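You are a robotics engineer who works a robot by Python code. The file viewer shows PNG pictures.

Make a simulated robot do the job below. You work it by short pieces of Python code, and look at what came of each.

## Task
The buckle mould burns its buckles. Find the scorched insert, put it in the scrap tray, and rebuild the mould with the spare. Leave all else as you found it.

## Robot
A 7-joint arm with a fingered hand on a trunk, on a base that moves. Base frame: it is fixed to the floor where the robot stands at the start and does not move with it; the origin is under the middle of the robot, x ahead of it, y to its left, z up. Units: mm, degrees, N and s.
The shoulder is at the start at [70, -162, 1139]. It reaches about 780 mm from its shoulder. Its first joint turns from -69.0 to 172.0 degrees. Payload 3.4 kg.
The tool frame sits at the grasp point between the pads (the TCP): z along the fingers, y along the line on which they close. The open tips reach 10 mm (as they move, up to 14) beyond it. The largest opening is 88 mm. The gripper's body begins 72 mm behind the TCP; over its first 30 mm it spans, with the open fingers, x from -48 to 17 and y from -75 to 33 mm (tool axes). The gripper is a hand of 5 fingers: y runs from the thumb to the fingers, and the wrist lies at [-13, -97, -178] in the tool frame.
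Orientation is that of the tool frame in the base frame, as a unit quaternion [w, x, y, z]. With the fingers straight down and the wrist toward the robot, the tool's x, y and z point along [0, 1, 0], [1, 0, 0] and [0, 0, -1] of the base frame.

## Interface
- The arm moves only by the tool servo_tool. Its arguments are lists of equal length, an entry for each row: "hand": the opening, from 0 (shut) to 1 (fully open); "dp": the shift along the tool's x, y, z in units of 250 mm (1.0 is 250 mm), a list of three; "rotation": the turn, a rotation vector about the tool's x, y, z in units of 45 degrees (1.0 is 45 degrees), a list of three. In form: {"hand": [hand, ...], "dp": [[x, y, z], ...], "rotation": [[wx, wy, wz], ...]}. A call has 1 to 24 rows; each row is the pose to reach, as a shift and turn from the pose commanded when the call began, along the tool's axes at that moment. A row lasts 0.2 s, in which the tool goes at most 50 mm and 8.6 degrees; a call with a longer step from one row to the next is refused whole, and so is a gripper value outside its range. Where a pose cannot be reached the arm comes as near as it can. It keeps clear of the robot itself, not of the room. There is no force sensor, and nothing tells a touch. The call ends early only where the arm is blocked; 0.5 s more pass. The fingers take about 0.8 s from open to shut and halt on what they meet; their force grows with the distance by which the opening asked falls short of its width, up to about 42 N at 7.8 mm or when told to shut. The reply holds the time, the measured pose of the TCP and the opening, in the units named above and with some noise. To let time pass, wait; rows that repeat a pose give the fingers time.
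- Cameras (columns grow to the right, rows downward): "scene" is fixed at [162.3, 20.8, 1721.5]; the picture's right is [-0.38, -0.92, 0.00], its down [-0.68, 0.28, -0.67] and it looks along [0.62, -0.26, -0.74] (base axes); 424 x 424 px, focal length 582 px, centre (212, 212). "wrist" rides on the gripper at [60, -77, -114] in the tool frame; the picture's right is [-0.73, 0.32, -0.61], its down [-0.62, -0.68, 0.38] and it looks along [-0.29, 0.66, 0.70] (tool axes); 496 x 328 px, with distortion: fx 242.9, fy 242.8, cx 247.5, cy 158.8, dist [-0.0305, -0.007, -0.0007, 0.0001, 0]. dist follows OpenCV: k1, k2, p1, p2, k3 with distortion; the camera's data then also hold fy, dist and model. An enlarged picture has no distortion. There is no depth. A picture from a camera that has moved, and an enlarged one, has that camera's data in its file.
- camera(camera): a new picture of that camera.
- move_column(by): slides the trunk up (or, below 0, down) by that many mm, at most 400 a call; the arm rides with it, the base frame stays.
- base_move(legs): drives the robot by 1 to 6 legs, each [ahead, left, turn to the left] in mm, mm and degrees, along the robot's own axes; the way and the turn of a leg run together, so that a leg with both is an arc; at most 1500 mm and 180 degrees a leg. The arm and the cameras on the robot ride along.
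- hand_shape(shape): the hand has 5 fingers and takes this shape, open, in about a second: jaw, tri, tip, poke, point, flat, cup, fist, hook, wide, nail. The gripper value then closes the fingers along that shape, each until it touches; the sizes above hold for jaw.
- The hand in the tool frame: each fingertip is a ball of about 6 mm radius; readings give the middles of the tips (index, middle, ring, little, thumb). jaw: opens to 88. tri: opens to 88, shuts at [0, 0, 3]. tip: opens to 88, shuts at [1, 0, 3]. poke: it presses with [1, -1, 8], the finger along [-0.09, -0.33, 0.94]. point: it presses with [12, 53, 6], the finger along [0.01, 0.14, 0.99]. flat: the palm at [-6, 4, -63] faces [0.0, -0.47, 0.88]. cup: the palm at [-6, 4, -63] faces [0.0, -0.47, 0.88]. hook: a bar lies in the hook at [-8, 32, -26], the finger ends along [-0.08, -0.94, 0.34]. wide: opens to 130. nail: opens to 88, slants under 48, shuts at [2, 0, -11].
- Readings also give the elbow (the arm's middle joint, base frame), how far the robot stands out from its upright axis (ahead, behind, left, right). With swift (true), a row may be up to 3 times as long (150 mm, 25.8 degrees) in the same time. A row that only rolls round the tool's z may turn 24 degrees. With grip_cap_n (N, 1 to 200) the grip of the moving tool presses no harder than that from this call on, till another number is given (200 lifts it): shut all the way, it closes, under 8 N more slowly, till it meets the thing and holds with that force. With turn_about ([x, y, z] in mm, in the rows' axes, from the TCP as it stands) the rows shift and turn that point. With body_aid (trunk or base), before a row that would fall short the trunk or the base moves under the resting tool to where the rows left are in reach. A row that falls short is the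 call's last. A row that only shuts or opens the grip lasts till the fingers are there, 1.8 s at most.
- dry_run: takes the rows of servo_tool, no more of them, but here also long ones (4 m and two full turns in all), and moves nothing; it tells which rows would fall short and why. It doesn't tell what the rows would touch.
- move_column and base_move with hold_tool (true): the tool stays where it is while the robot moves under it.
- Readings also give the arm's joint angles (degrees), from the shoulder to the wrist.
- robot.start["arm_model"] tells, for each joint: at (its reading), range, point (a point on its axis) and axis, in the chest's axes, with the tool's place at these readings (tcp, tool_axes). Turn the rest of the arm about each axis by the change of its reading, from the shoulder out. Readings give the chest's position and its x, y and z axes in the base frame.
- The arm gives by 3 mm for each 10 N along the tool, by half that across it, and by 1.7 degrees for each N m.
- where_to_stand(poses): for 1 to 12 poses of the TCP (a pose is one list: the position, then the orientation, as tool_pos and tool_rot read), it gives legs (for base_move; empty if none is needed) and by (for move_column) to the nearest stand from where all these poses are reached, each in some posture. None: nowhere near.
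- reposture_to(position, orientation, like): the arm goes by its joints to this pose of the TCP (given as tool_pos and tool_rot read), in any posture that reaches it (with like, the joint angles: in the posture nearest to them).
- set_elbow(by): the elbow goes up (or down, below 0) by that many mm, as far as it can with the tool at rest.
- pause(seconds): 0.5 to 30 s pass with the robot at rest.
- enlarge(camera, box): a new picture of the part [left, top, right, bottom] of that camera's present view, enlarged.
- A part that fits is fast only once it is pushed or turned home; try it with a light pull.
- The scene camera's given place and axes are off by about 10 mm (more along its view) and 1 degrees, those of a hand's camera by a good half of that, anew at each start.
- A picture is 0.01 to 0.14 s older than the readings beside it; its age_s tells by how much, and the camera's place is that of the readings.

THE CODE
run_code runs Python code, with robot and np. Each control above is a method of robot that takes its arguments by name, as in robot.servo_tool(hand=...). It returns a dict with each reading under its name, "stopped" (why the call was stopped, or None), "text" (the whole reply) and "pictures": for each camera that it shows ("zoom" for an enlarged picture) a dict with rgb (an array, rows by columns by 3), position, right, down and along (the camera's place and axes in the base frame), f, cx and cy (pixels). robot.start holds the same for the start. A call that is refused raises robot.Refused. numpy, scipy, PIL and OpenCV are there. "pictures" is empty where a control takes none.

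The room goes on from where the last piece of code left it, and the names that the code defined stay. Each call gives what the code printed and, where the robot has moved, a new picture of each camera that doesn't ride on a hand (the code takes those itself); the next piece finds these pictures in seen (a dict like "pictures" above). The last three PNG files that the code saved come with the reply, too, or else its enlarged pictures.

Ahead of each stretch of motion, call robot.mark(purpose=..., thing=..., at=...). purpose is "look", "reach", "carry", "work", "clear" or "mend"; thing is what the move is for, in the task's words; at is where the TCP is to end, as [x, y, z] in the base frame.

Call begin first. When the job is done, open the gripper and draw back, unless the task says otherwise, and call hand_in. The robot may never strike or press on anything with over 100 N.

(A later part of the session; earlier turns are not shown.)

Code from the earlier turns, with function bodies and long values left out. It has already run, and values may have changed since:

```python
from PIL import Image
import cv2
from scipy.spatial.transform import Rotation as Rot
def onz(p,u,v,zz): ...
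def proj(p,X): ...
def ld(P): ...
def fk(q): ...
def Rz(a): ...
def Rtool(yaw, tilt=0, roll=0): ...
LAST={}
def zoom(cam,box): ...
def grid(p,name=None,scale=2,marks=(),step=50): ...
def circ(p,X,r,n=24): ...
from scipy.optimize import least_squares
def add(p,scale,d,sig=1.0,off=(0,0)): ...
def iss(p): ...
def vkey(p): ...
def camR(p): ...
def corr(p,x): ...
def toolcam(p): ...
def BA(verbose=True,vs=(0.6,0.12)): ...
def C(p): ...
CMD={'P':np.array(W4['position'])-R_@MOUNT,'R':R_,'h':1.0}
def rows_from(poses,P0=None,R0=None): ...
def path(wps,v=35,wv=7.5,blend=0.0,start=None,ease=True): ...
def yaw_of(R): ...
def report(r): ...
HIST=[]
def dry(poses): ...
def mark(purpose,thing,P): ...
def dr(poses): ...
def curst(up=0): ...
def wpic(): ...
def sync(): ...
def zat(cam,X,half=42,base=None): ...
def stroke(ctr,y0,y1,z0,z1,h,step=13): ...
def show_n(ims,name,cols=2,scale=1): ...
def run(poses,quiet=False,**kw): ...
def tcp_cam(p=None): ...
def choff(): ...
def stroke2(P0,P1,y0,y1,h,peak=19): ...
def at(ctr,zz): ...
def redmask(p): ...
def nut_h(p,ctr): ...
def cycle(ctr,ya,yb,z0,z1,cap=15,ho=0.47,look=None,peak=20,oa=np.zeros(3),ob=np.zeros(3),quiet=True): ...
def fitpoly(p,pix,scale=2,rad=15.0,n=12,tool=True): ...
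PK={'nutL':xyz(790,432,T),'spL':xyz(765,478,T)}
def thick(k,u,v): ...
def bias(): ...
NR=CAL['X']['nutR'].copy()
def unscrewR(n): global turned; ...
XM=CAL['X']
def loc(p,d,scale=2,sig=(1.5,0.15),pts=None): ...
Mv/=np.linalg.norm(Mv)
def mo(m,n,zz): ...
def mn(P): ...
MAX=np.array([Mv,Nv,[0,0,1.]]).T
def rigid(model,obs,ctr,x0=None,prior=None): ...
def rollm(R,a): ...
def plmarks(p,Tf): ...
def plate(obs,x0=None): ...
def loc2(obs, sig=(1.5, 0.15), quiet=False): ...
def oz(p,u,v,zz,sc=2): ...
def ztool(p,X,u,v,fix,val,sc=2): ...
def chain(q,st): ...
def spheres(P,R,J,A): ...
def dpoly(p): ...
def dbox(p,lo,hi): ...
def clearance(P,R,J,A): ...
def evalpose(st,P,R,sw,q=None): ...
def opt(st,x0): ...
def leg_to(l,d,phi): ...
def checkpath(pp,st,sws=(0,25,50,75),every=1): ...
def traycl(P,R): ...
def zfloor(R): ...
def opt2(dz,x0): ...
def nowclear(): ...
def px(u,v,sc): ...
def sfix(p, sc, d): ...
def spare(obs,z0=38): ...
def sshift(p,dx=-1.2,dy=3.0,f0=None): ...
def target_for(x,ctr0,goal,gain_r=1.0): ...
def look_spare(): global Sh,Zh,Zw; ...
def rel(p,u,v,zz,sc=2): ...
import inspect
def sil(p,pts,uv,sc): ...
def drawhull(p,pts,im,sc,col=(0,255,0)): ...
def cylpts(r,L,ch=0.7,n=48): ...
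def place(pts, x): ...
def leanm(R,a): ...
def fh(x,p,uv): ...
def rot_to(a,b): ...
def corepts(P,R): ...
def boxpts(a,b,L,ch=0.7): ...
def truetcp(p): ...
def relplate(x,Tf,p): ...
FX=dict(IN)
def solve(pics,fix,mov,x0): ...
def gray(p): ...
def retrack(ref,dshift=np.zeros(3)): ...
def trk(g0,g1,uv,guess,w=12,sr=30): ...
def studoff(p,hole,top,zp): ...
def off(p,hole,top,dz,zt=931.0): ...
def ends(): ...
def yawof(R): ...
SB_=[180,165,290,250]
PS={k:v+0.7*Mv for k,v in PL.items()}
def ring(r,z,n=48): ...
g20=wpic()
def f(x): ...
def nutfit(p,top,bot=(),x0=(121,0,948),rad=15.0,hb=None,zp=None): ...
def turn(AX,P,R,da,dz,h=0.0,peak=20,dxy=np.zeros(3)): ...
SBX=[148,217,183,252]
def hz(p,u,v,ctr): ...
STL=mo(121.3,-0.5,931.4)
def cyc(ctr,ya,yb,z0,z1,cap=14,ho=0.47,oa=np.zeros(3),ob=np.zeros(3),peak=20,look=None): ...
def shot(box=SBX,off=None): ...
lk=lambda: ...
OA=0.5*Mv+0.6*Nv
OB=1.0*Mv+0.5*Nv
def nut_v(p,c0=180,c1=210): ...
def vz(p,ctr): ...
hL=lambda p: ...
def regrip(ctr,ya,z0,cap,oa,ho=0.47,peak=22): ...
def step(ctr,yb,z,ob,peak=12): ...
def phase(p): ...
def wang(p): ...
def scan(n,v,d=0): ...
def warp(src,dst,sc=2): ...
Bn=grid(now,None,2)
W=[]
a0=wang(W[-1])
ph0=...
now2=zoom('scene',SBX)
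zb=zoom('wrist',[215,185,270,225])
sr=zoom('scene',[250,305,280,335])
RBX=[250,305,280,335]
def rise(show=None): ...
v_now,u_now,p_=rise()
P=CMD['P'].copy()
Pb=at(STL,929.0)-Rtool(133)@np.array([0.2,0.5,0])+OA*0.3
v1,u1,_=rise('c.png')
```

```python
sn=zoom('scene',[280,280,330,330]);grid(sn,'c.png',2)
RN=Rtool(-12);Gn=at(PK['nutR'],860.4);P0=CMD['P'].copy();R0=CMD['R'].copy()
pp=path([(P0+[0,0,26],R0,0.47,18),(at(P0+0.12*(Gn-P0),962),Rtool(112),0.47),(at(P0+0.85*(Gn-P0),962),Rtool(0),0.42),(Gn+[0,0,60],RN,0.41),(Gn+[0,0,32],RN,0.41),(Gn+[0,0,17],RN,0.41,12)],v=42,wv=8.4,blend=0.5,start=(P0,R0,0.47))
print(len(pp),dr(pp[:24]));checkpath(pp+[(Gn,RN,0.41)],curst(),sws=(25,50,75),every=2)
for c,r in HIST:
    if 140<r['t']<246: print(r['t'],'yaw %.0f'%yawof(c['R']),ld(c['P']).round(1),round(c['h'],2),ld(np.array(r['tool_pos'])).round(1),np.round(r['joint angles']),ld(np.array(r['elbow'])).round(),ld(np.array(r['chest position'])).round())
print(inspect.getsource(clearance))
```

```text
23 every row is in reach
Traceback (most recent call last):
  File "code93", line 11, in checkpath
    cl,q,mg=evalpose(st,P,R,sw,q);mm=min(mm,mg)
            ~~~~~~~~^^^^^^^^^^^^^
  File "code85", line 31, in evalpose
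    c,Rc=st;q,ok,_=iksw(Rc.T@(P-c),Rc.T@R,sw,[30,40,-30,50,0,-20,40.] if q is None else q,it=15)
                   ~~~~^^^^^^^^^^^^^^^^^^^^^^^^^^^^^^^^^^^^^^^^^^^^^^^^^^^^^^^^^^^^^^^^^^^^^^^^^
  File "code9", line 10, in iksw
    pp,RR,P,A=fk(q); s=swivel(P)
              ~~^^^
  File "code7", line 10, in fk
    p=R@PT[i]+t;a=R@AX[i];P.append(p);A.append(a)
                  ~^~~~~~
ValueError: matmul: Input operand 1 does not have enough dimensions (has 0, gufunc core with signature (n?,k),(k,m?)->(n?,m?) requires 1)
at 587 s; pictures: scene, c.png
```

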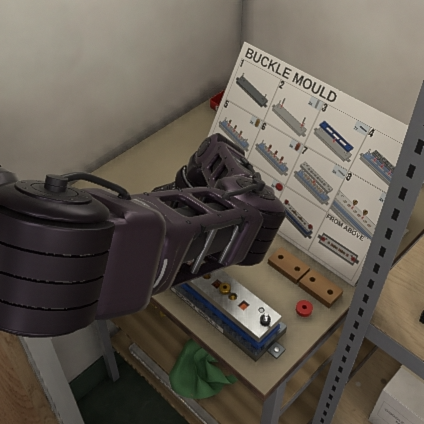

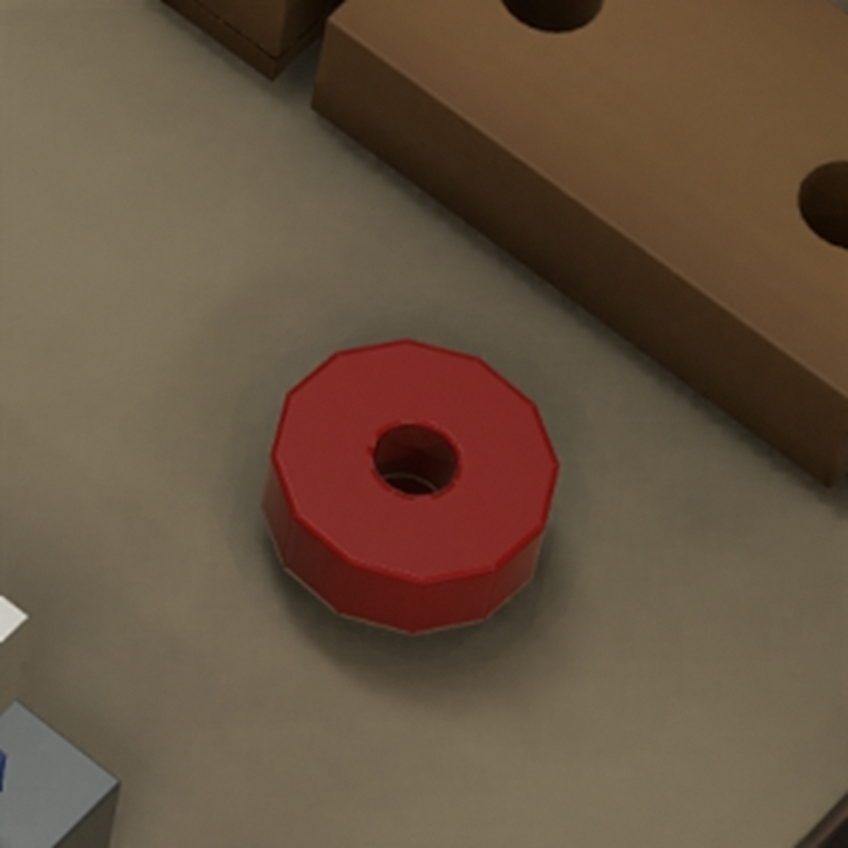

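```python
AX=np.array(robot.start['arm_model']['axis'],float);AX/=np.linalg.norm(AX,axis=1)[:,None]
c_,Rc_=curst();print('fk check',c_+Rc_@fk(np.array(LAST['joint angles']))[0]-np.array(LAST['tool_pos']))
sfix(sn,2,[(FX['baBR'],120,783),(PS['plBR'],28,618)])
NUTR=mo(*oz(sn,416,459,862.5));print(ld(NUTR),ld(PK['nutR']),'rack foot',ld(onz(C(sn),*px(313,107,2),848.5)),ld(onz(C(sn),*px(830,487,2),848.5)))
checkpath(pp+[(Gn,RN,0.41)],curst(),sws=(25,50,75),every=2)
for c,r in HIST:
    if 140<r['t']<200: print(r['t'],'yaw %.0f'%yawof(c['R']),ld(c['P']).round(1),round(c['h'],2),ld(np.array(r['tool_pos'])).round(1),np.round(r['joint angles']),ld(np.array(r['elbow'])).round(),ld(np.array(r['chest position'])).round())
print(ld(np.array(LAST['chest position'])))
```

```text
fk check [-2.88  1.25 -0.2 ]
scene fix [0.48 2.3 ] res 2.73
[419.99 555.31 862.5 ] [416.67 554.26 861.6 ] rack foot [459.88 592.09 848.5 ] [390.23 591.15 848.5 ]
 sw 25 (np.float64(-6.5), ('hand', 'mould'), 22) joint margin -9
 sw 50 (np.float64(-6.5), ('hand', 'mould'), 22) joint margin 4
 sw 75 (np.float64(-6.5), ('hand', 'mould'), 22) joint margin 15
141.5 yaw -21 [438.6 460.4 929.7] 0.0 [438.5 460.1 931.2] [  6.  39. -41. 106.  -4. -79.  86.] [ 250.  217. 1160.] [ 539.    5. 1407.]
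143.8 yaw 78 [438.1 460.3 930.7] 0.0 [439.  459.5 930.6] [ 49.  61. -96.  88. 111. -20. -62.] [ 204.  320. 1291.] [ 540.    4. 1409.]
148.5 yaw -21 [438.5 460.7 930. ] 0.0 [438.3 460.9 931.6] [  8.  40. -43. 106.  -3. -80.  87.] [ 247.  225. 1163.] [ 540.    4. 1407.]
151.0 yaw 78 [437.6 460.6 931. ] 0.0 [438.  459.4 930.2] [ 49.  61. -96.  88. 113. -20. -64.] [ 201.  319. 1293.] [ 541.    3. 1408.]
156.0 yaw -21 [438.2 461.3 930.4] 0.0 [439.  459.  931.2] [  7.  40. -43. 106.  -3. -79.  87.] [ 247.  222. 1162.] [ 541.    5. 1408.]
158.4 yaw 78 [437.4 460.1 931.4] 0.0 [438.8 459.1 932. ] [  52.   61. -100.   88.  114.  -18.  -64.] [ 206.  325. 1295.] [ 542.    5. 1408.]
163.9 yaw -21 [437.7 460.5 930.7] 0.0 [437.4 460.8 931.9] [ -7.  13.  -7. 106. -16. -73.  52.] [ 346.  134. 1105.] [ 542.    5. 1407.]
166.0 yaw 78 [436.6 460.3 931.7] 0.0 [437.9 459.9 931.5] [ 15.  54. -44.  88.  86. -41. -56.] [ 203.  259. 1224.] [ 541.    4. 1408.]
169.9 yaw -21 [438.4 460.9 930.7] 0.0 [437.2 459.5 931. ] [ -7.  13.  -8. 106. -17. -73.  52.] [ 345.  131. 1106.] [ 542.    4. 1409.]
172.1 yaw 78 [436.7 461.8 931.7] 0.0 [436.5 458.1 931.2] [ 16.  55. -46.  88.  87. -41. -56.] [ 202.  261. 1224.] [ 540.    3. 1409.]
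176.6 yaw -21 [438.7 461.5 931. ] 0.0 [439.  461.2 932.1] [ -7.  13.  -8. 106. -16. -73.  52.] [ 344.  134. 1106.] [ 540.    3. 1409.]
178.6 yaw 78 [437.3 462.4 932. ] 0.0 [438.3 458.9 932.8] [ 16.  54. -45.  88.  86. -41. -56.] [ 206.  258. 1223.] [ 541.    4. 1409.]
182.6 yaw -21 [438.2 461.  931.3] 0.0 [439.1 460.8 932.2] [ -7.  14.  -8. 106. -16. -73.  52.] [ 341.  132. 1107.] [ 542.    5. 1408.]
184.6 yaw 78 [436.5 461.5 932.3] 0.0 [438.1 459.1 931.8] [ 16.  55. -45.  88.  87. -41. -56.] [ 203.  259. 1227.] [ 542.    4. 1407.]
188.7 yaw -21 [438.  460.9 931.7] 0.0 [437.1 459.7 932. ] [ -7.  14.  -8. 106. -16. -73.  53.] [ 339.  134. 1106.] [ 541.    4. 1407.]
190.7 yaw 78 [436.7 461.7 932.7] 0.0 [438.  458.6 932.2] [ 16.  55. -46.  88.  87. -41. -56.] [ 202.  262. 1228.] [ 541.    4. 1408.]
194.7 yaw -21 [438. 461. 932.] 0.0 [438.  460.2 931.9] [ -7.  14.  -9. 106. -16. -74.  53.] [ 337.  134. 1106.] [ 540.    4. 1409.]
196.8 yaw 78 [437.4 461.6 933. ] 0.0 [438.3 457.9 932.2] [ 17.  55. -46.  88.  87. -41. -56.] [ 201.  263. 1229.] [ 541.    3. 1408.]
[ 547.08    7.6  1405.  ]
at 587 s; pictures: none, as the robot has not moved
```

```python
print(ld(onz(C(g20),*px(490,340,2),862.5)))
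Gn=at(NUTR-0.5*Mv,860.4)
pp=path([(P0+[0,0,26],R0,0.47,18),(at(P0+0.12*(Gn-P0),962),Rtool(112),0.47),(at(P0+0.85*(Gn-P0),962),Rtool(0),0.42),(Gn+[0,0,60],RN,0.41),(Gn+[0,0,32],RN,0.41),(Gn+[0,0,17],RN,0.41,12)],v=42,wv=8.4,blend=0.5,start=(P0,R0,0.47))
mark('clear','left thumb nut',P0+[0,0,26])
run([(P0,R0,0.47)],quiet=True)
mark('reach','right thumb nut',Gn)
run(pp);print(nowclear())
za=zoom('wrist',SB_);grid(za,'a.png',2);g30=wpic();grid(g30,'b.png',2);sl=zoom('scene',SBX);grid(sl,'c.png',2)
```

```text
[419.3  555.92 862.5 ]
t 593.3 tcp [420.86 553.57 878.  ] err [ 1.37 -1.73  0.6 ] rot err [ 0.15  0.29 -0.26] yaw -12.3 gap 38.0 q [ 16.  42. -45.  79.   5. -53.  78.] elbow [ 274.  280. 1176.] chest z 1404.8
(np.float64(-5.221751233175983), 'hand', 'mould')
at 593 s; pictures: scene, a.png, b.png, c.png
```

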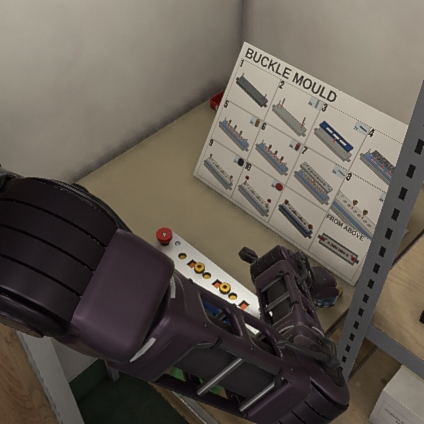

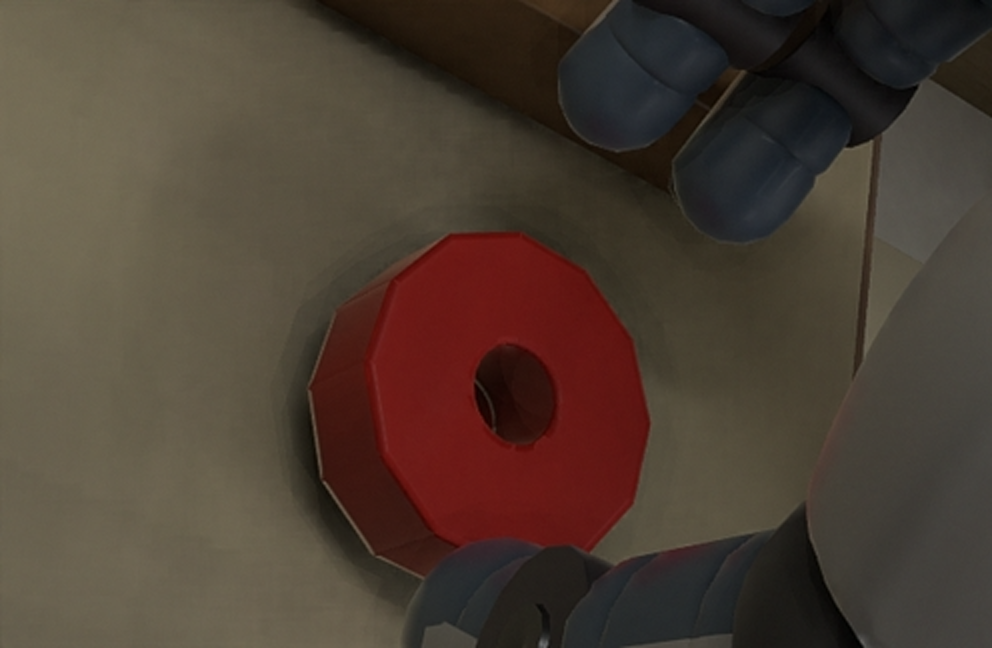

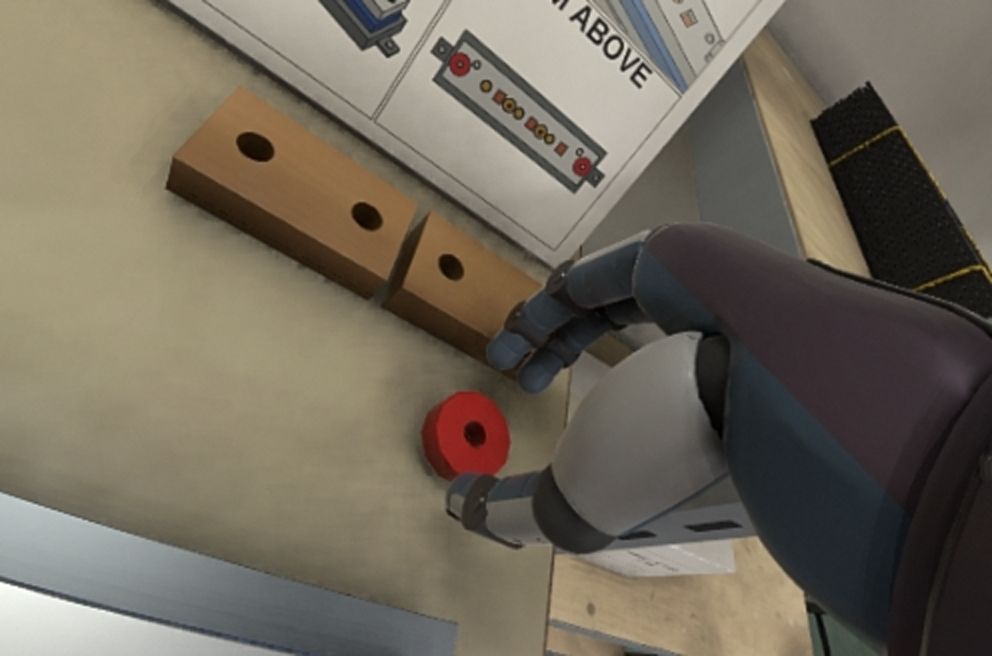

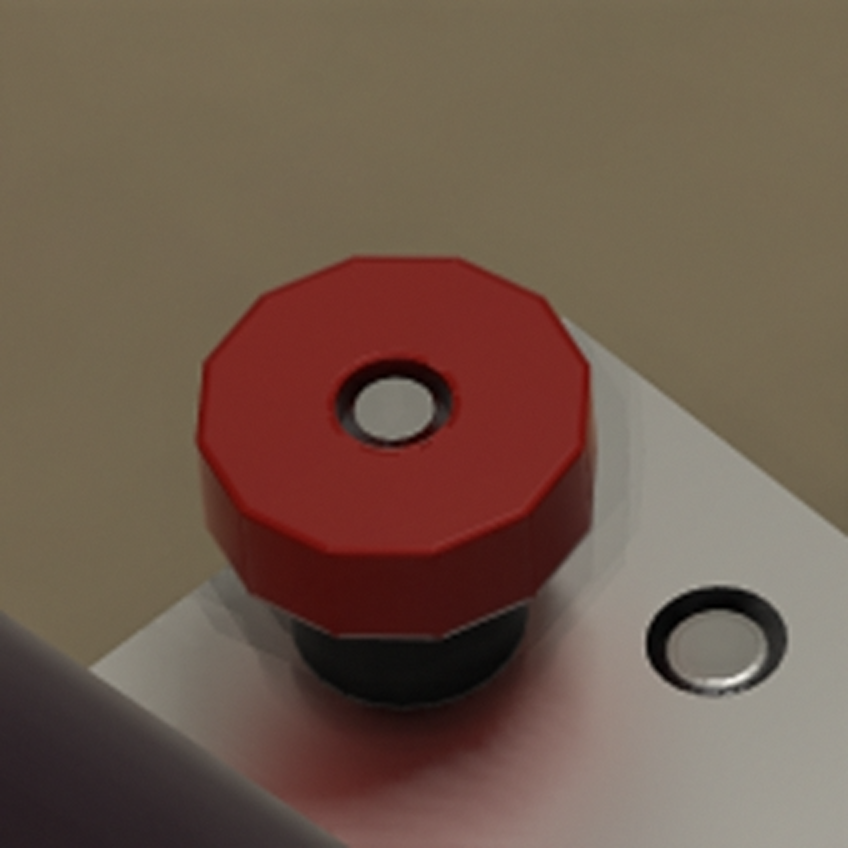

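```python
top=[(0,451,233),(1,522,234),(2,586,272),(3,633,340),(4,651,424),(5,635,501),(8,433,531),(9,385,454),(10,370,362),(11,395,280)];bot=[(11,335,310),(10,308,388),(9,321,478),(8,376,554)]
Pt,Rt=truetcp(za);xn,ax=nutfit(za,top,bot,x0=mn(NUTR));e=Rt.T@(mo(*xn[:3])-Pt);print(e,'| by height',Rt.T@(onz(C(za),*px(515,394,2),862.5)-Pt))
assert np.linalg.norm(e[:2])<3.5
G=at(CMD['P']+CMD['R']@np.array([e[0],e[1]-0.2,0])*0.7,860.5)
mark('reach','right thumb nut',G)
run(path([(G,RN,0.41)],v=6))
zb=zoom('wrist',SB_);grid(zb,'a.png',2)
```

```text
nut top [-138.13   94.65  862.96] tilt [-0.1  0.4] h 10.3 ang 18.7 cost 6.0 mouth [-138.22   94.63  849.86]
[-0.37 -0.76 14.75] | by height [-0.41 -0.76 15.2 ]
t 594.5 tcp [420.07 553.89 865.9 ] err [ 0.7 -0.7  5.4] rot err [-0.79  0.23 -0.15] yaw -12.2 gap 37.9 q [ 16.  40. -45.  75.   3. -50.  79.] elbow [ 284.  277. 1171.] chest z 1405.7
at 594 s; pictures: scene, a.png
```

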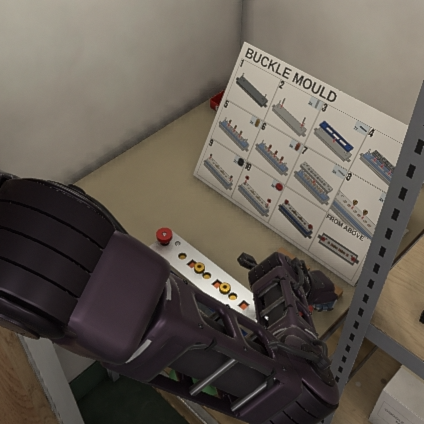

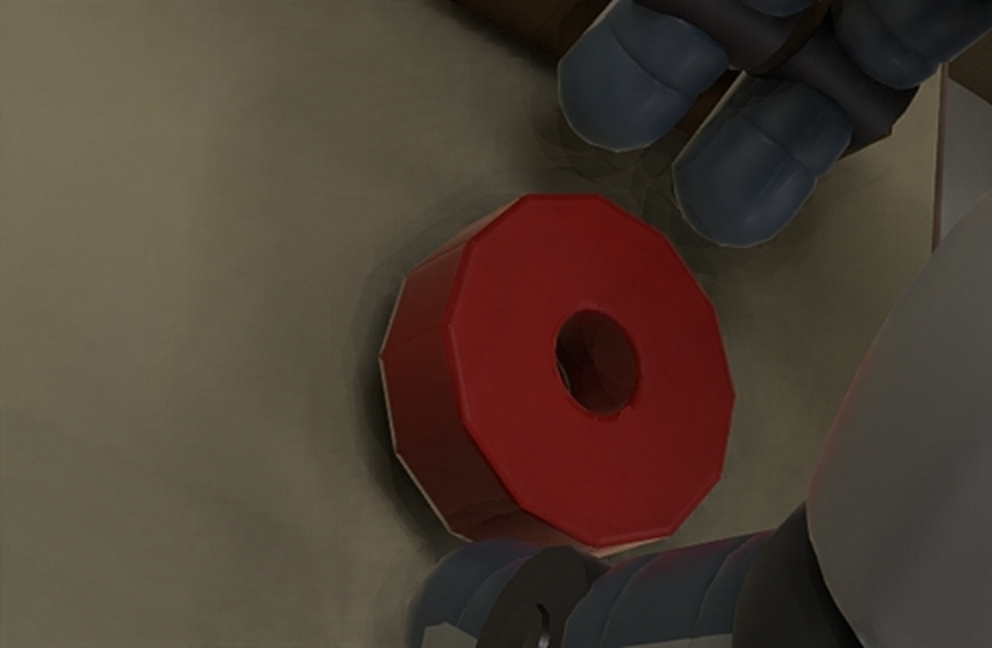

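```python
g31=wpic();z31=zoom('wrist',[225,125,325,215]);s31=zoom('scene',[285,260,355,330]);print(LAST['fingertips'])
Pu=at(CMD['P'],866.5)
mark('mend','right thumb nut',Pu)
run(path([(Pu,RN,0.41)],v=4));print(LAST['fingertips'])
grid(g31,'b.png',2); grid(z31,'a.png',2); grid(s31,'c.png',2)
```

```text
[[7.5, 25.0, 3.6], [-7.3, 24.4, 3.6], [-21.5, -6.2, -45.6], [-31.0, -7.1, -52.4], [-0.1, -24.1, 1.9]]
t 595.7 tcp [420.37 551.94 867.2 ] err [ 1.   -2.64  0.7 ] rot err [ 0.11  0.4  -0.26] yaw -12.3 gap 36.4 q [ 16.  40. -45.  76.   4. -51.  79.] elbow [ 280.  275. 1170.] chest z 1405.6
[[7.5, 25.0, 3.6], [-6.8, 23.5, 4.3], [-21.5, -6.2, -45.6], [-31.0, -7.1, -52.4], [-0.1, -24.1, 1.9]]
at 596 s; pictures: scene, b.png, a.png, c.png
```

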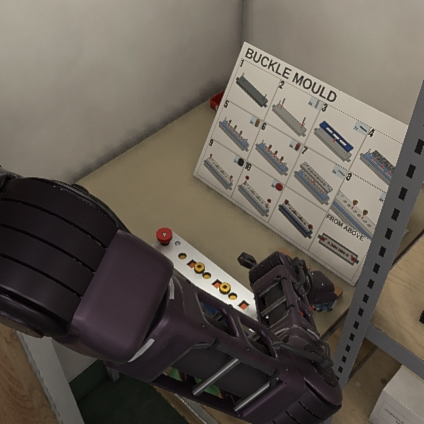

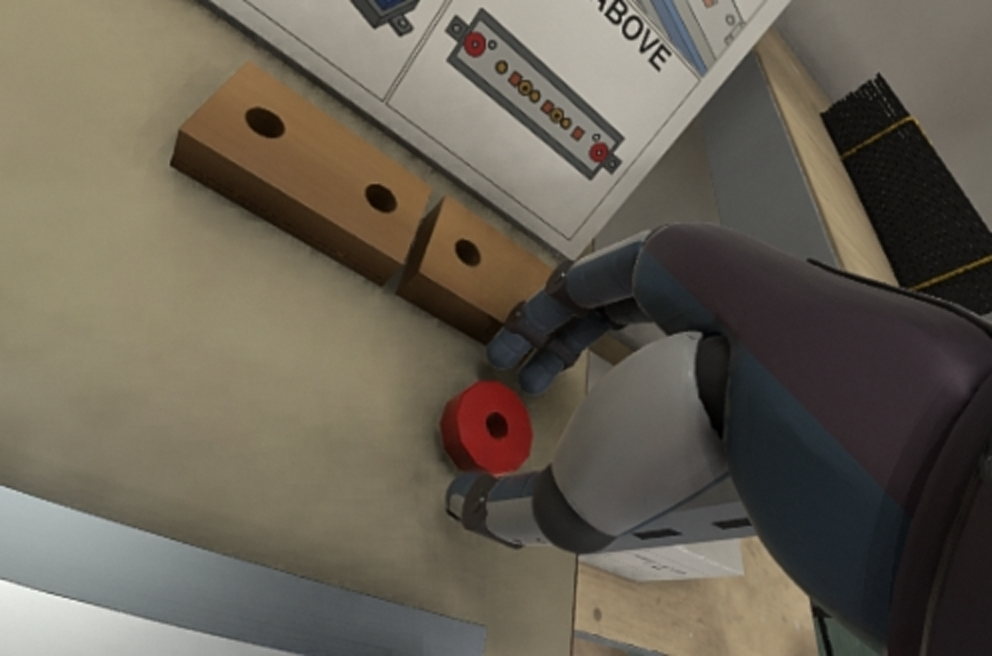

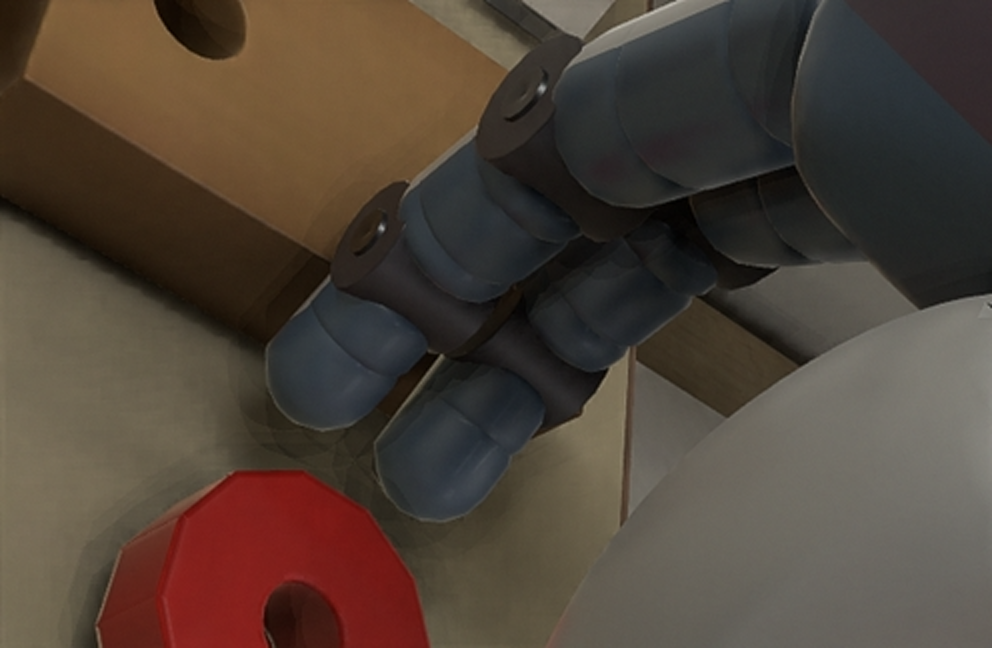

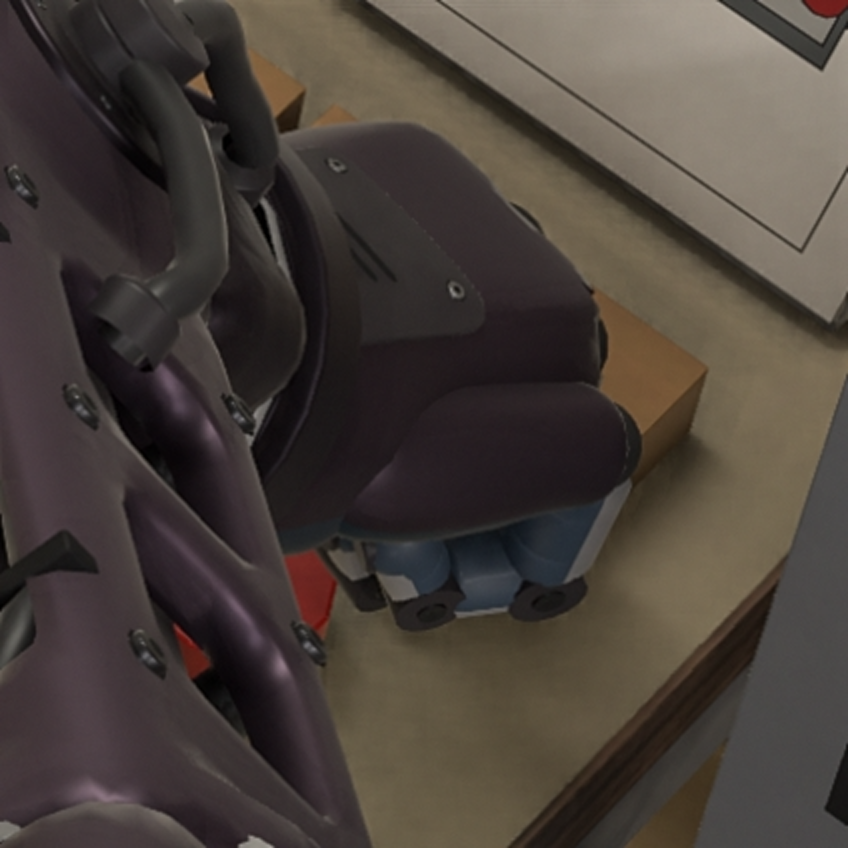

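```python
G=at(CMD['P']+RN@np.array([-0.2,-1.6,0]),862.0)
mark('reach','right thumb nut',G)
run([(at(G,866.3),RN,0.35),(at(G,864.2),RN,0.35),(G,RN,0.35)]);print(LAST['fingertips'])
zb=zoom('wrist',SB_);grid(zb,'a.png',2)
```

```text
t 596.8 tcp [419.76 551.35 862.5 ] err [ 0.25 -1.63  0.5 ] rot err [ 0.    0.36 -0.26] yaw -12.3 gap 29.4 q [ 17.  40. -47.  75.   4. -50.  80.] elbow [ 285.  280. 1170.] chest z 1406.4
[[7.5, 21.7, 4.0], [-6.3, 20.0, 3.4], [-21.1, -5.1, -46.3], [-31.0, -6.9, -52.6], [0.4, -22.8, 3.0]]
at 597 s; pictures: scene, a.png
```

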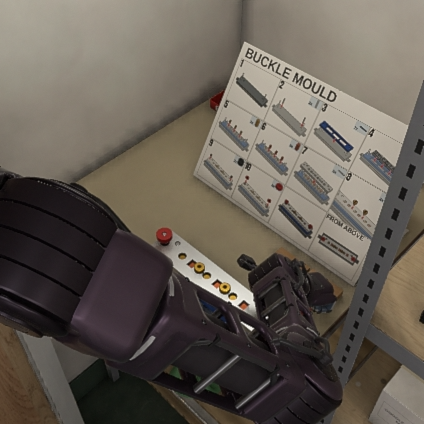

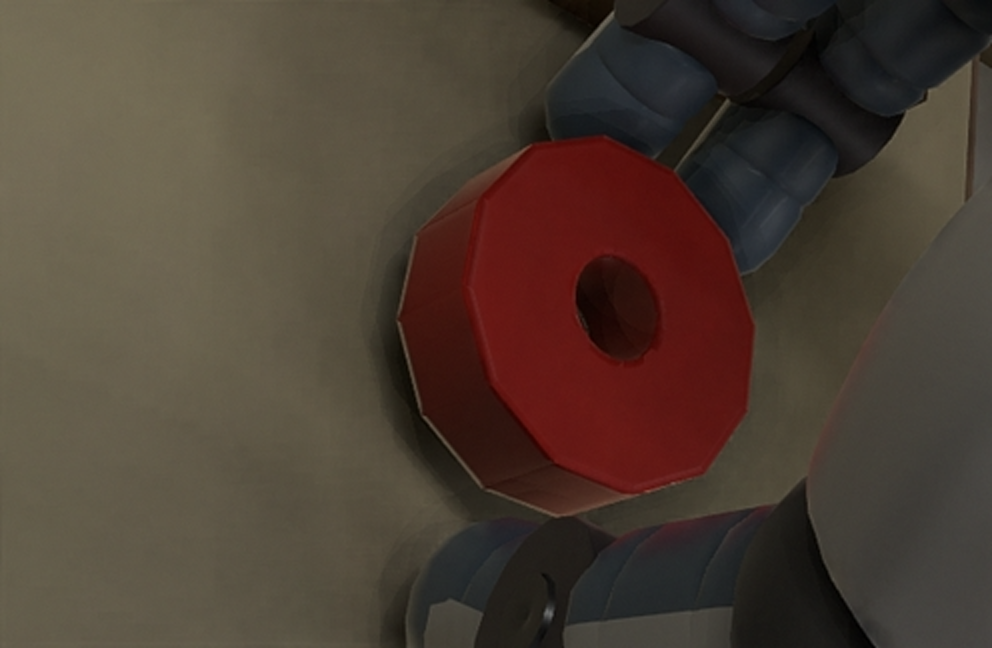

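```python
run([(G,RN,0.0)],grip_cap_n=14,quiet=True);print(LAST['fingertips'],LAST['finger_gap']);zc=zoom('wrist',SB_)
assert 17<LAST['finger_gap']<31
STR=mo(-121.05,0.15,931.4)
RA=Rtool(76);Pa=at(STR,949)-RA@np.array([1.0,1.2,0])
pp=path([(G+[0,0,40],RN,0,24),(at(G+0.25*(Pa-G),945),Rtool(5),0),(at(G+0.6*(Pa-G),959),Rtool(35),0),(at(Pa,957),Rtool(70),0),(Pa+[0,0,4],RA,0,15),(Pa,RA,0,4)],v=30,wv=8.2,blend=0.4)
print(len(pp),dr(pp));checkpath(pp[4:],curst(),sws=(25,50,75),every=2)
print([ (round(ld(P)[1]),round(P[2])) for P,R,h in pp])
q_=[pp[3],pp[7],pp[-1]]+[(at(STR,931),Rtool(a),0) for a in (76,28,-21,28,78,28,-21,28,78,28,-21,28,78)]
print(robot.dry_run(**rows_from(q_))['text'][:400])
grid(zc,'a.png',2)
```

```text
[[8.2, 17.2, 3.6], [-7.6, 14.9, 3.5], [-21.2, -6.1, -48.0], [-29.7, -6.9, -53.5], [-0.9, -17.2, 1.9]] 19.8
15 every row is in reach
 sw 25 (np.float64(28.1), ('hand', 'mould'), 10) joint margin -4
 sw 50 (np.float64(28.1), ('hand', 'mould'), 10) joint margin 13
 sw 75 (np.float64(28.2), ('hand', 'mould'), 10) joint margin 30
[(553, 870), (553, 892), (547, 914), (536, 934), (526, 947), (517, 951), (508, 954), (500, 958), (491, 959), (483, 958), (474, 958), (466, 957), (461, 954), (461, 950), (461, 949)]
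every row is in reach
fingertips at the last pose, as now bent (base frame): [[598.0, -237.0, 928.0], [599.0, -252.0, 929.0], [582.0, -270.0, 980.0], [582.0, -279.0, 984.0], [567.0, -253.0, 930.0]]
at 598 s; pictures: scene, a.png
```

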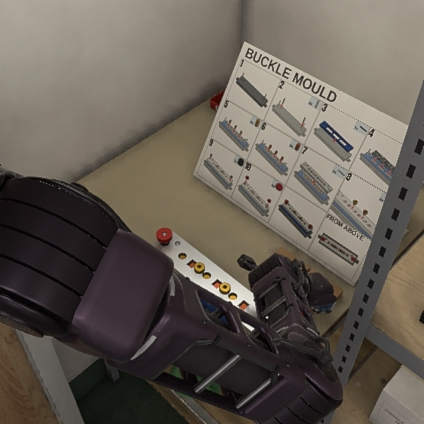

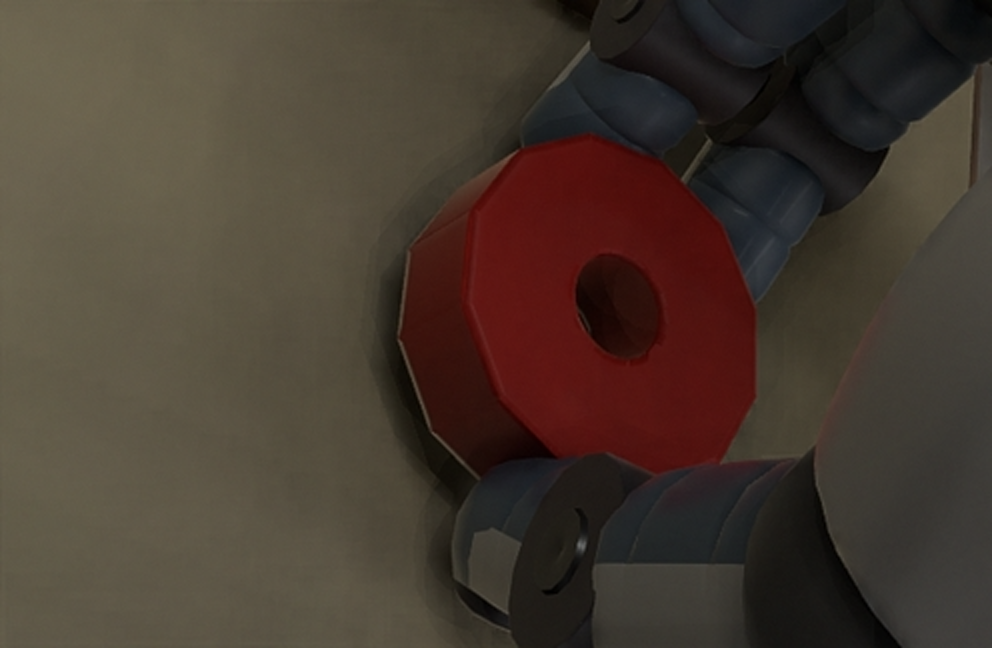

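```python
mark('carry','right thumb nut',Pa)
run(pp);print(nowclear())
za=zoom('wrist',SB_);g32=wpic();sa=zoom('scene',RBX);print(LAST['fingertips'])
grid(za,'a.png',2);grid(g32,'b.png',2);grid(sa,'c.png',2)
```

```text
t 601.2 tcp [434.43 460.29 949.2 ] err [-0.16 -1.01  0.2 ] rot err [ 0.26  0.   -0.32] yaw 75.7 gap 17.8 q [ 44.  69. -90.  95. 106. -19. -55.] elbow [ 196.  318. 1304.] chest z 1405.0
(np.float64(29.581888554631973), 'hand', 'mould')
[[6.5, 16.8, 3.8], [-7.6, 14.9, 3.5], [-20.9, -3.7, -55.1], [-31.4, -4.5, -59.5], [-1.6, -16.5, 2.9]]
at 601 s; pictures: scene, a.png, b.png, c.png
```

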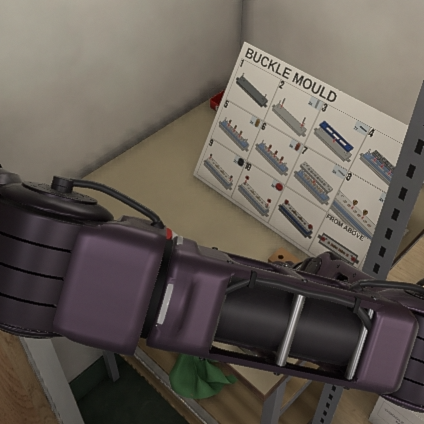

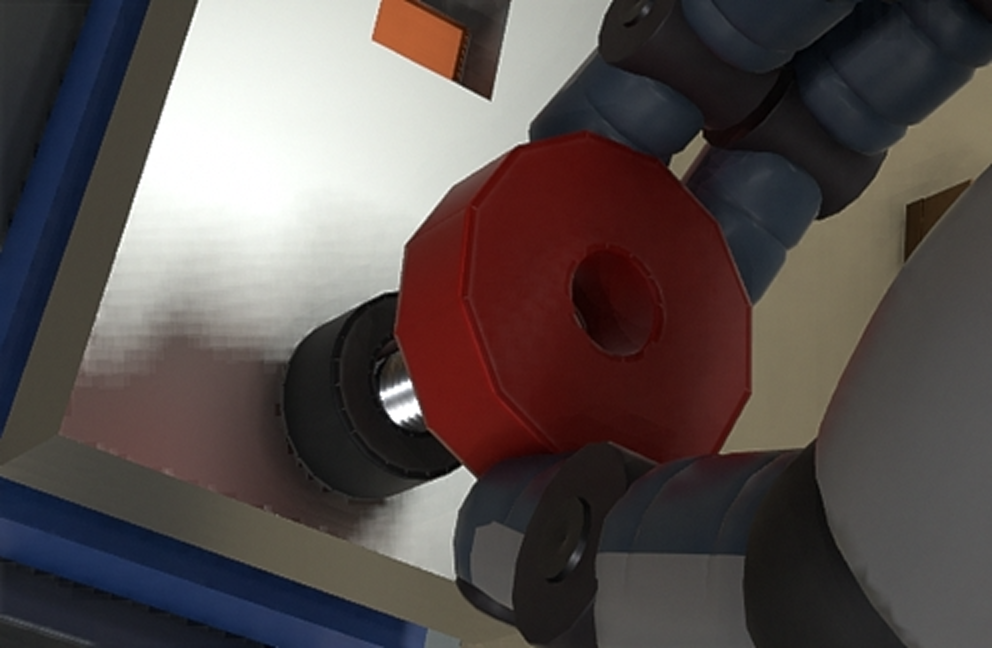

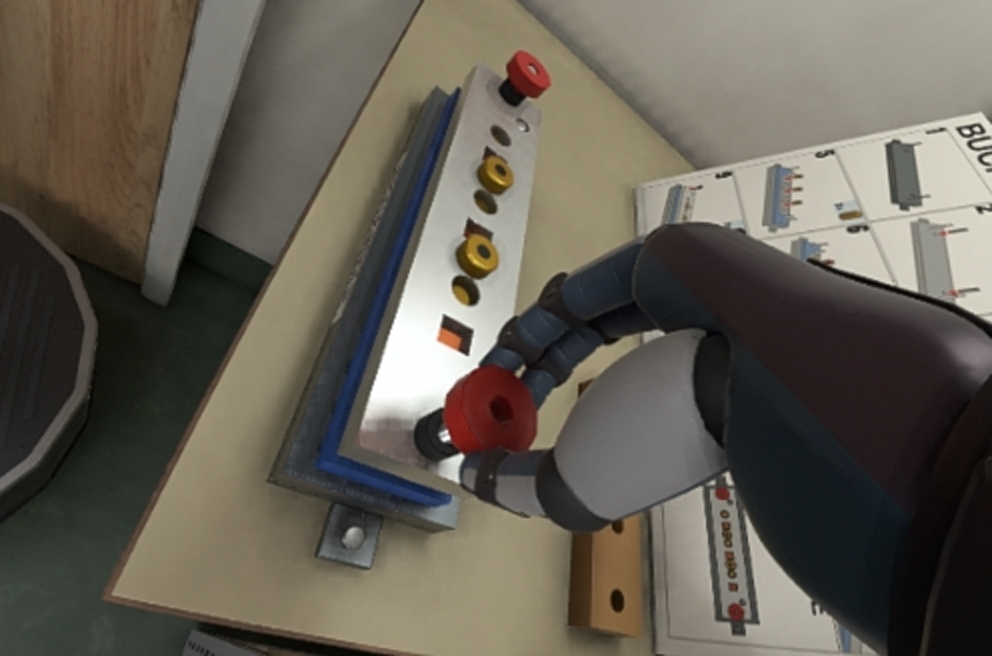

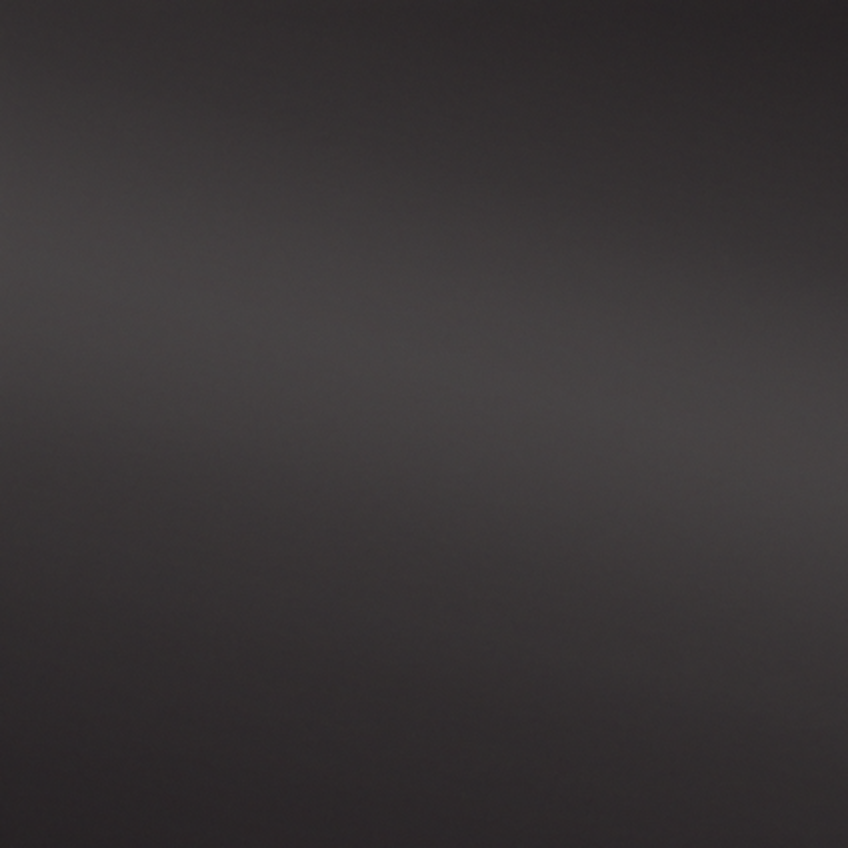

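```python
Pt,Rt=loc2([(za,2,[(PS['plFR'],60,434),(PS['s3BR'],491,99),(PS['s3FR'],372,38)]),(g32,2,[(XM['baFR'],269,481),(XM['studL'],534,69)]+[(PS[k],*uv) for k,uv in {'bu2':(483,251),'bu1':(501,171),'rh3':(465,291),'s3FL':(444,314),'s3BL':(473,327),'plFL':(477,63),'dowL':(523,125)}.items()])])
top=[(0,520,146),(1,586,130),(2,659,155),(3,717,218),(4,752,306),(5,751,394),(9,497,396),(10,465,303),(11,472,208)];bot=[(11,404,250),(10,395,337)]
for zp in(None,(Pt[2]+0.5,20),(Pt[2]+1.5,20)):
    xn,ax=nutfit(za,top,bot,x0=(-121,0,950),zp=zp);print(Rt.T@(mo(*xn[:3])-Pt))
sp=[(390,292),(345,310),(305,338),(286,375),(283,410),(298,460),(335,492),(375,499),(420,487),(455,468)]
s=least_squares(lambda x:sil(C(za),place(cylpts(8.9,10.4,0.4),[x[0],x[1],906.7,0,0,0]),sp,2),[-121,0]);print('spacer',s.x,np.abs(s.fun).max())
ia=grid(za,None,2);drawhull(C(za),place(cylpts(3.8,14.3,1.2),[-121.05,0.15,917.1,0,0,0]),ia,2,(255,0,255));drawhull(C(za),place(ring(4.7,10.4),[s.x[0],s.x[1],906.7,0,0,0]),ia,2);Image.fromarray(ia).save('a.png')
Pq,Rq=truetcp(zc);topc=[(0,522,149),(1,589,133),(2,662,160),(3,720,222),(4,756,309),(5,756,397),(9,500,399),(10,468,306),(11,474,210)]
xq,_=nutfit(zc,topc,[(11,408,251),(10,398,340)],x0=mn(NUTR));print('on the bench, in tool',Rq.T@(mo(*xq[:3])-Pq))
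```

```text
loc: shift [-2.1   1.22 -1.55] rot [0.25 0.16 0.04] res 6.4 tcp(mn) [-124.63    1.43  947.93] bias(mn) [-2.18  0.59 -1.07] rot err [ 0.12  0.31 -0.19]
nut top [-122.84   -1.08  950.35] tilt [0.9 0.3] h 10.5 ang 9.0 cost 5.9 mouth [-122.9    -0.89  937.25]
[ 2.87  1.17 -2.41]
nut top [-121.72    0.15  948.44] tilt [ 1.6 -0.6] h 11.0 ang 9.1 cost 9.3 mouth [-121.58    0.52  935.34]
[ 1.93  2.54 -0.49]
nut top [-122.3    -0.49  949.43] tilt [ 1.2 -0.1] h 10.7 ang 9.0 cost 6.7 mouth [-122.27   -0.21  936.33]
[ 2.42  1.83 -1.49]
spacer [-120.84    0.24] 1.4340589696840595
nut top [-133.36   93.84  864.31] tilt [-1.2  0.9] h 10.3 ang 7.2 cost 3.7 mouth [-133.57   93.57  851.22]
on the bench, in tool [ 2.78  0.75 -2.93]
at 601 s; pictures: a.png
```

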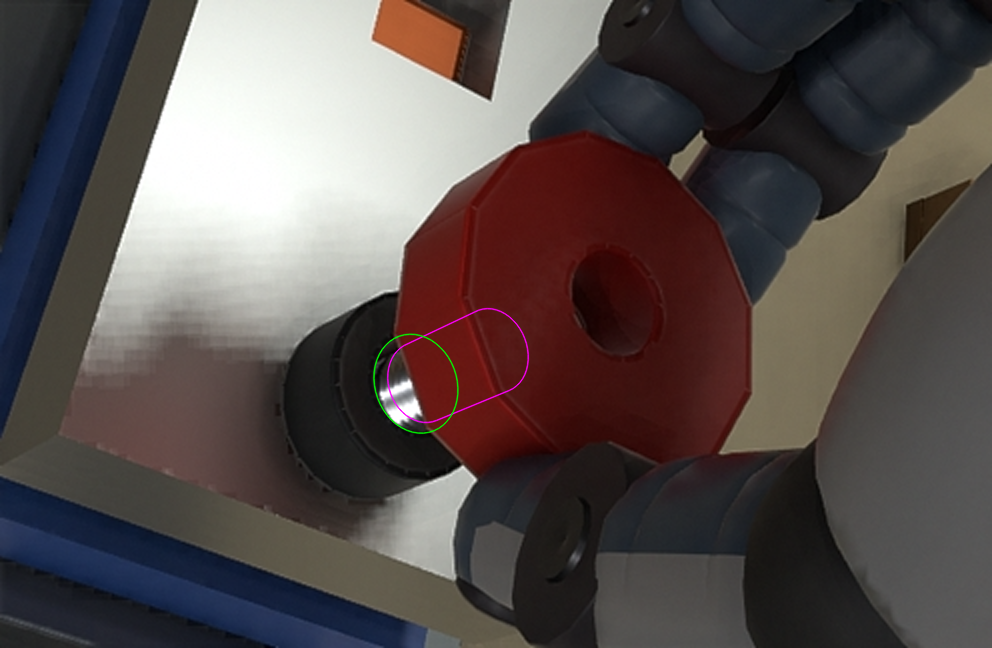

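```python
Vb=[(531,145),(604,135),(676,171),(729,238),(755,325),(747,412),(704,475),(632,493),(555,463),(495,385),(467,290),(482,202)]
Pq,Rq=truetcp(zb);xq,_=nutfit(zb,[(k,*uv) for k,uv in enumerate(Vb)],[(11,414,237),(10,397,320),(9,421,415),(8,483,488),(7,560,517)],x0=mn(NUTR));print('open grip, in tool',Rq.T@(mo(*xq[:3])-Pq),Pq[2])
obs=[(za,2,[(PS['plFR'],60,434),(PS['s3BR'],491,99),(PS['s3FR'],372,38)]),(g32,2,[(XM['baFR'],269,481),(XM['studL'],534,69)]+[(PS[k],*uv) for k,uv in {'bu2':(483,251),'bu1':(501,171),'rh3':(465,291),'s3FL':(444,314),'s3BL':(473,327),'plFL':(477,63),'dowL':(523,125)}.items()])]
for p,sc,d in obs: print([(px(u,v,2)-proj(C(p),X)).round(1).tolist() for X,u,v in d])
zz=zoom('wrist',[130,130,260,290]);grid(zz,'b.png',2)
```

```text
nut top [-134.19   94.54  863.3 ] tilt [0.5 0.3] h 10.3 ang 12.3 cost 7.9 mouth [-134.25   94.65  850.2 ]
open grip, in tool [ 1.95  1.7  -1.32] 861.9712450341912
[[1.1, -1.1], [0.6, -0.1], [0.4, -0.6]]
[[-6.4, 4.7], [-0.0, 0.6], [-0.4, -0.0], [0.1, 0.7], [-0.6, 0.2], [0.1, 0.1], [-0.3, -1.5], [-1.1, 2.6], [0.2, 0.7]]
at 601 s; pictures: b.png
```

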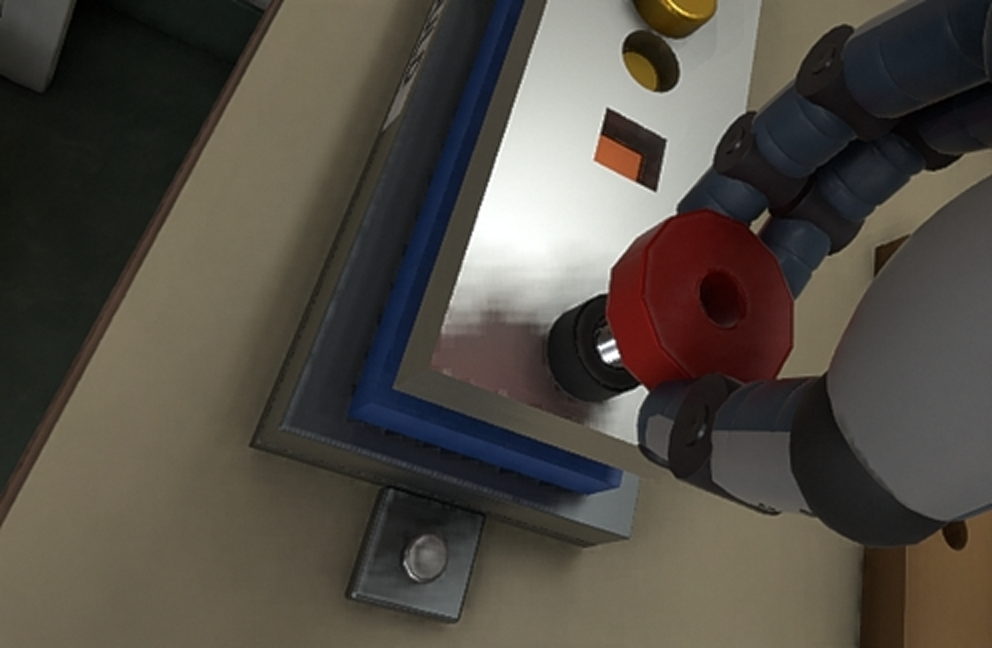

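```python
obs[1]=(g32,2,obs[1][2][1:]);obs.append((zz,2,[(XM['baFR'],279,427),(FX['baBR'],630,536)]))
Pt,Rt=loc2(obs)
s=least_squares(lambda x:sil(C(za),place(cylpts(8.9,10.4,0.4),[x[0],x[1],906.7,0,0,0]),sp,2),[-121,0]);print('spacer',s.x,np.abs(s.fun).max())
xn,ax=nutfit(za,top,bot,x0=(-121,0,950),zp=(Pt[2]+1.6,20))
mT=Rt.T@(mo(*(xn[:3]-14.3*ax))-Pt);nT=Rt.T@(mo(*xn[:3])-Pt)
Q=(MAX@Rot.from_rotvec([xn[3]*0.6,xn[4]*0.6,0],degrees=True).as_matrix()@MAX.T).T
RS=Q@CMD['R'];RSt=Q@Rt
tgt=0.5*(np.array([-121.05,0.15])+s.x)
P1=CMD['P']+(mo(tgt[0],tgt[1],932.6)-RSt@mT-Pt);print(mT,tgt,mn(P1)-mn(CMD['P']));assert np.linalg.norm(P1-CMD['P'])<6
mark('carry','right thumb nut',P1-[0,0,10])
run(path([(P1,RS,0,2),(P1-[0,0,5.0],RS,0,1.8)],wv=3))
za2=zoom('wrist',SB_);g33=wpic();show_n([za,za2],'a.png',2,1);grid(za2,'c.png',2);grid(g33,'b.png',2);print(LAST['fingertips'])
```

```text
loc: shift [-2.23  1.11 -0.96] rot [0.21 0.1  0.06] res 2.4 tcp(mn) [-124.87    1.22  948.38] bias(mn) [-2.43  0.37 -0.62] rot err [ 0.18  0.26 -0.2 ]
spacer [-120.94    0.19] 1.5604477340184246
nut top [-122.6    -0.77  949.99] tilt [ 1.1 -0.1] h 10.7 ang 9.0 cost 6.5 mouth [-122.59   -0.51  936.89]
[ 2.14  1.78 12.71] [-121.      0.17] [ 1.6   0.81 -3.11]
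t 602.9 tcp [435.65 462.24 940.7 ] err [-0.52  0.11 -0.19] rot err [ 0.35  0.28 -0.23] yaw 75.8 gap 17.9 q [ 43.  68. -89.  92. 109. -20. -58.] elbow [ 197.  319. 1298.] chest z 1405.0
[[6.5, 16.8, 3.8], [-8.2, 13.9, 3.1], [-20.9, -3.7, -55.1], [-31.4, -4.5, -59.5], [0.5, -17.1, 3.1]]
at 603 s; pictures: scene, a.png, c.png, b.png
```

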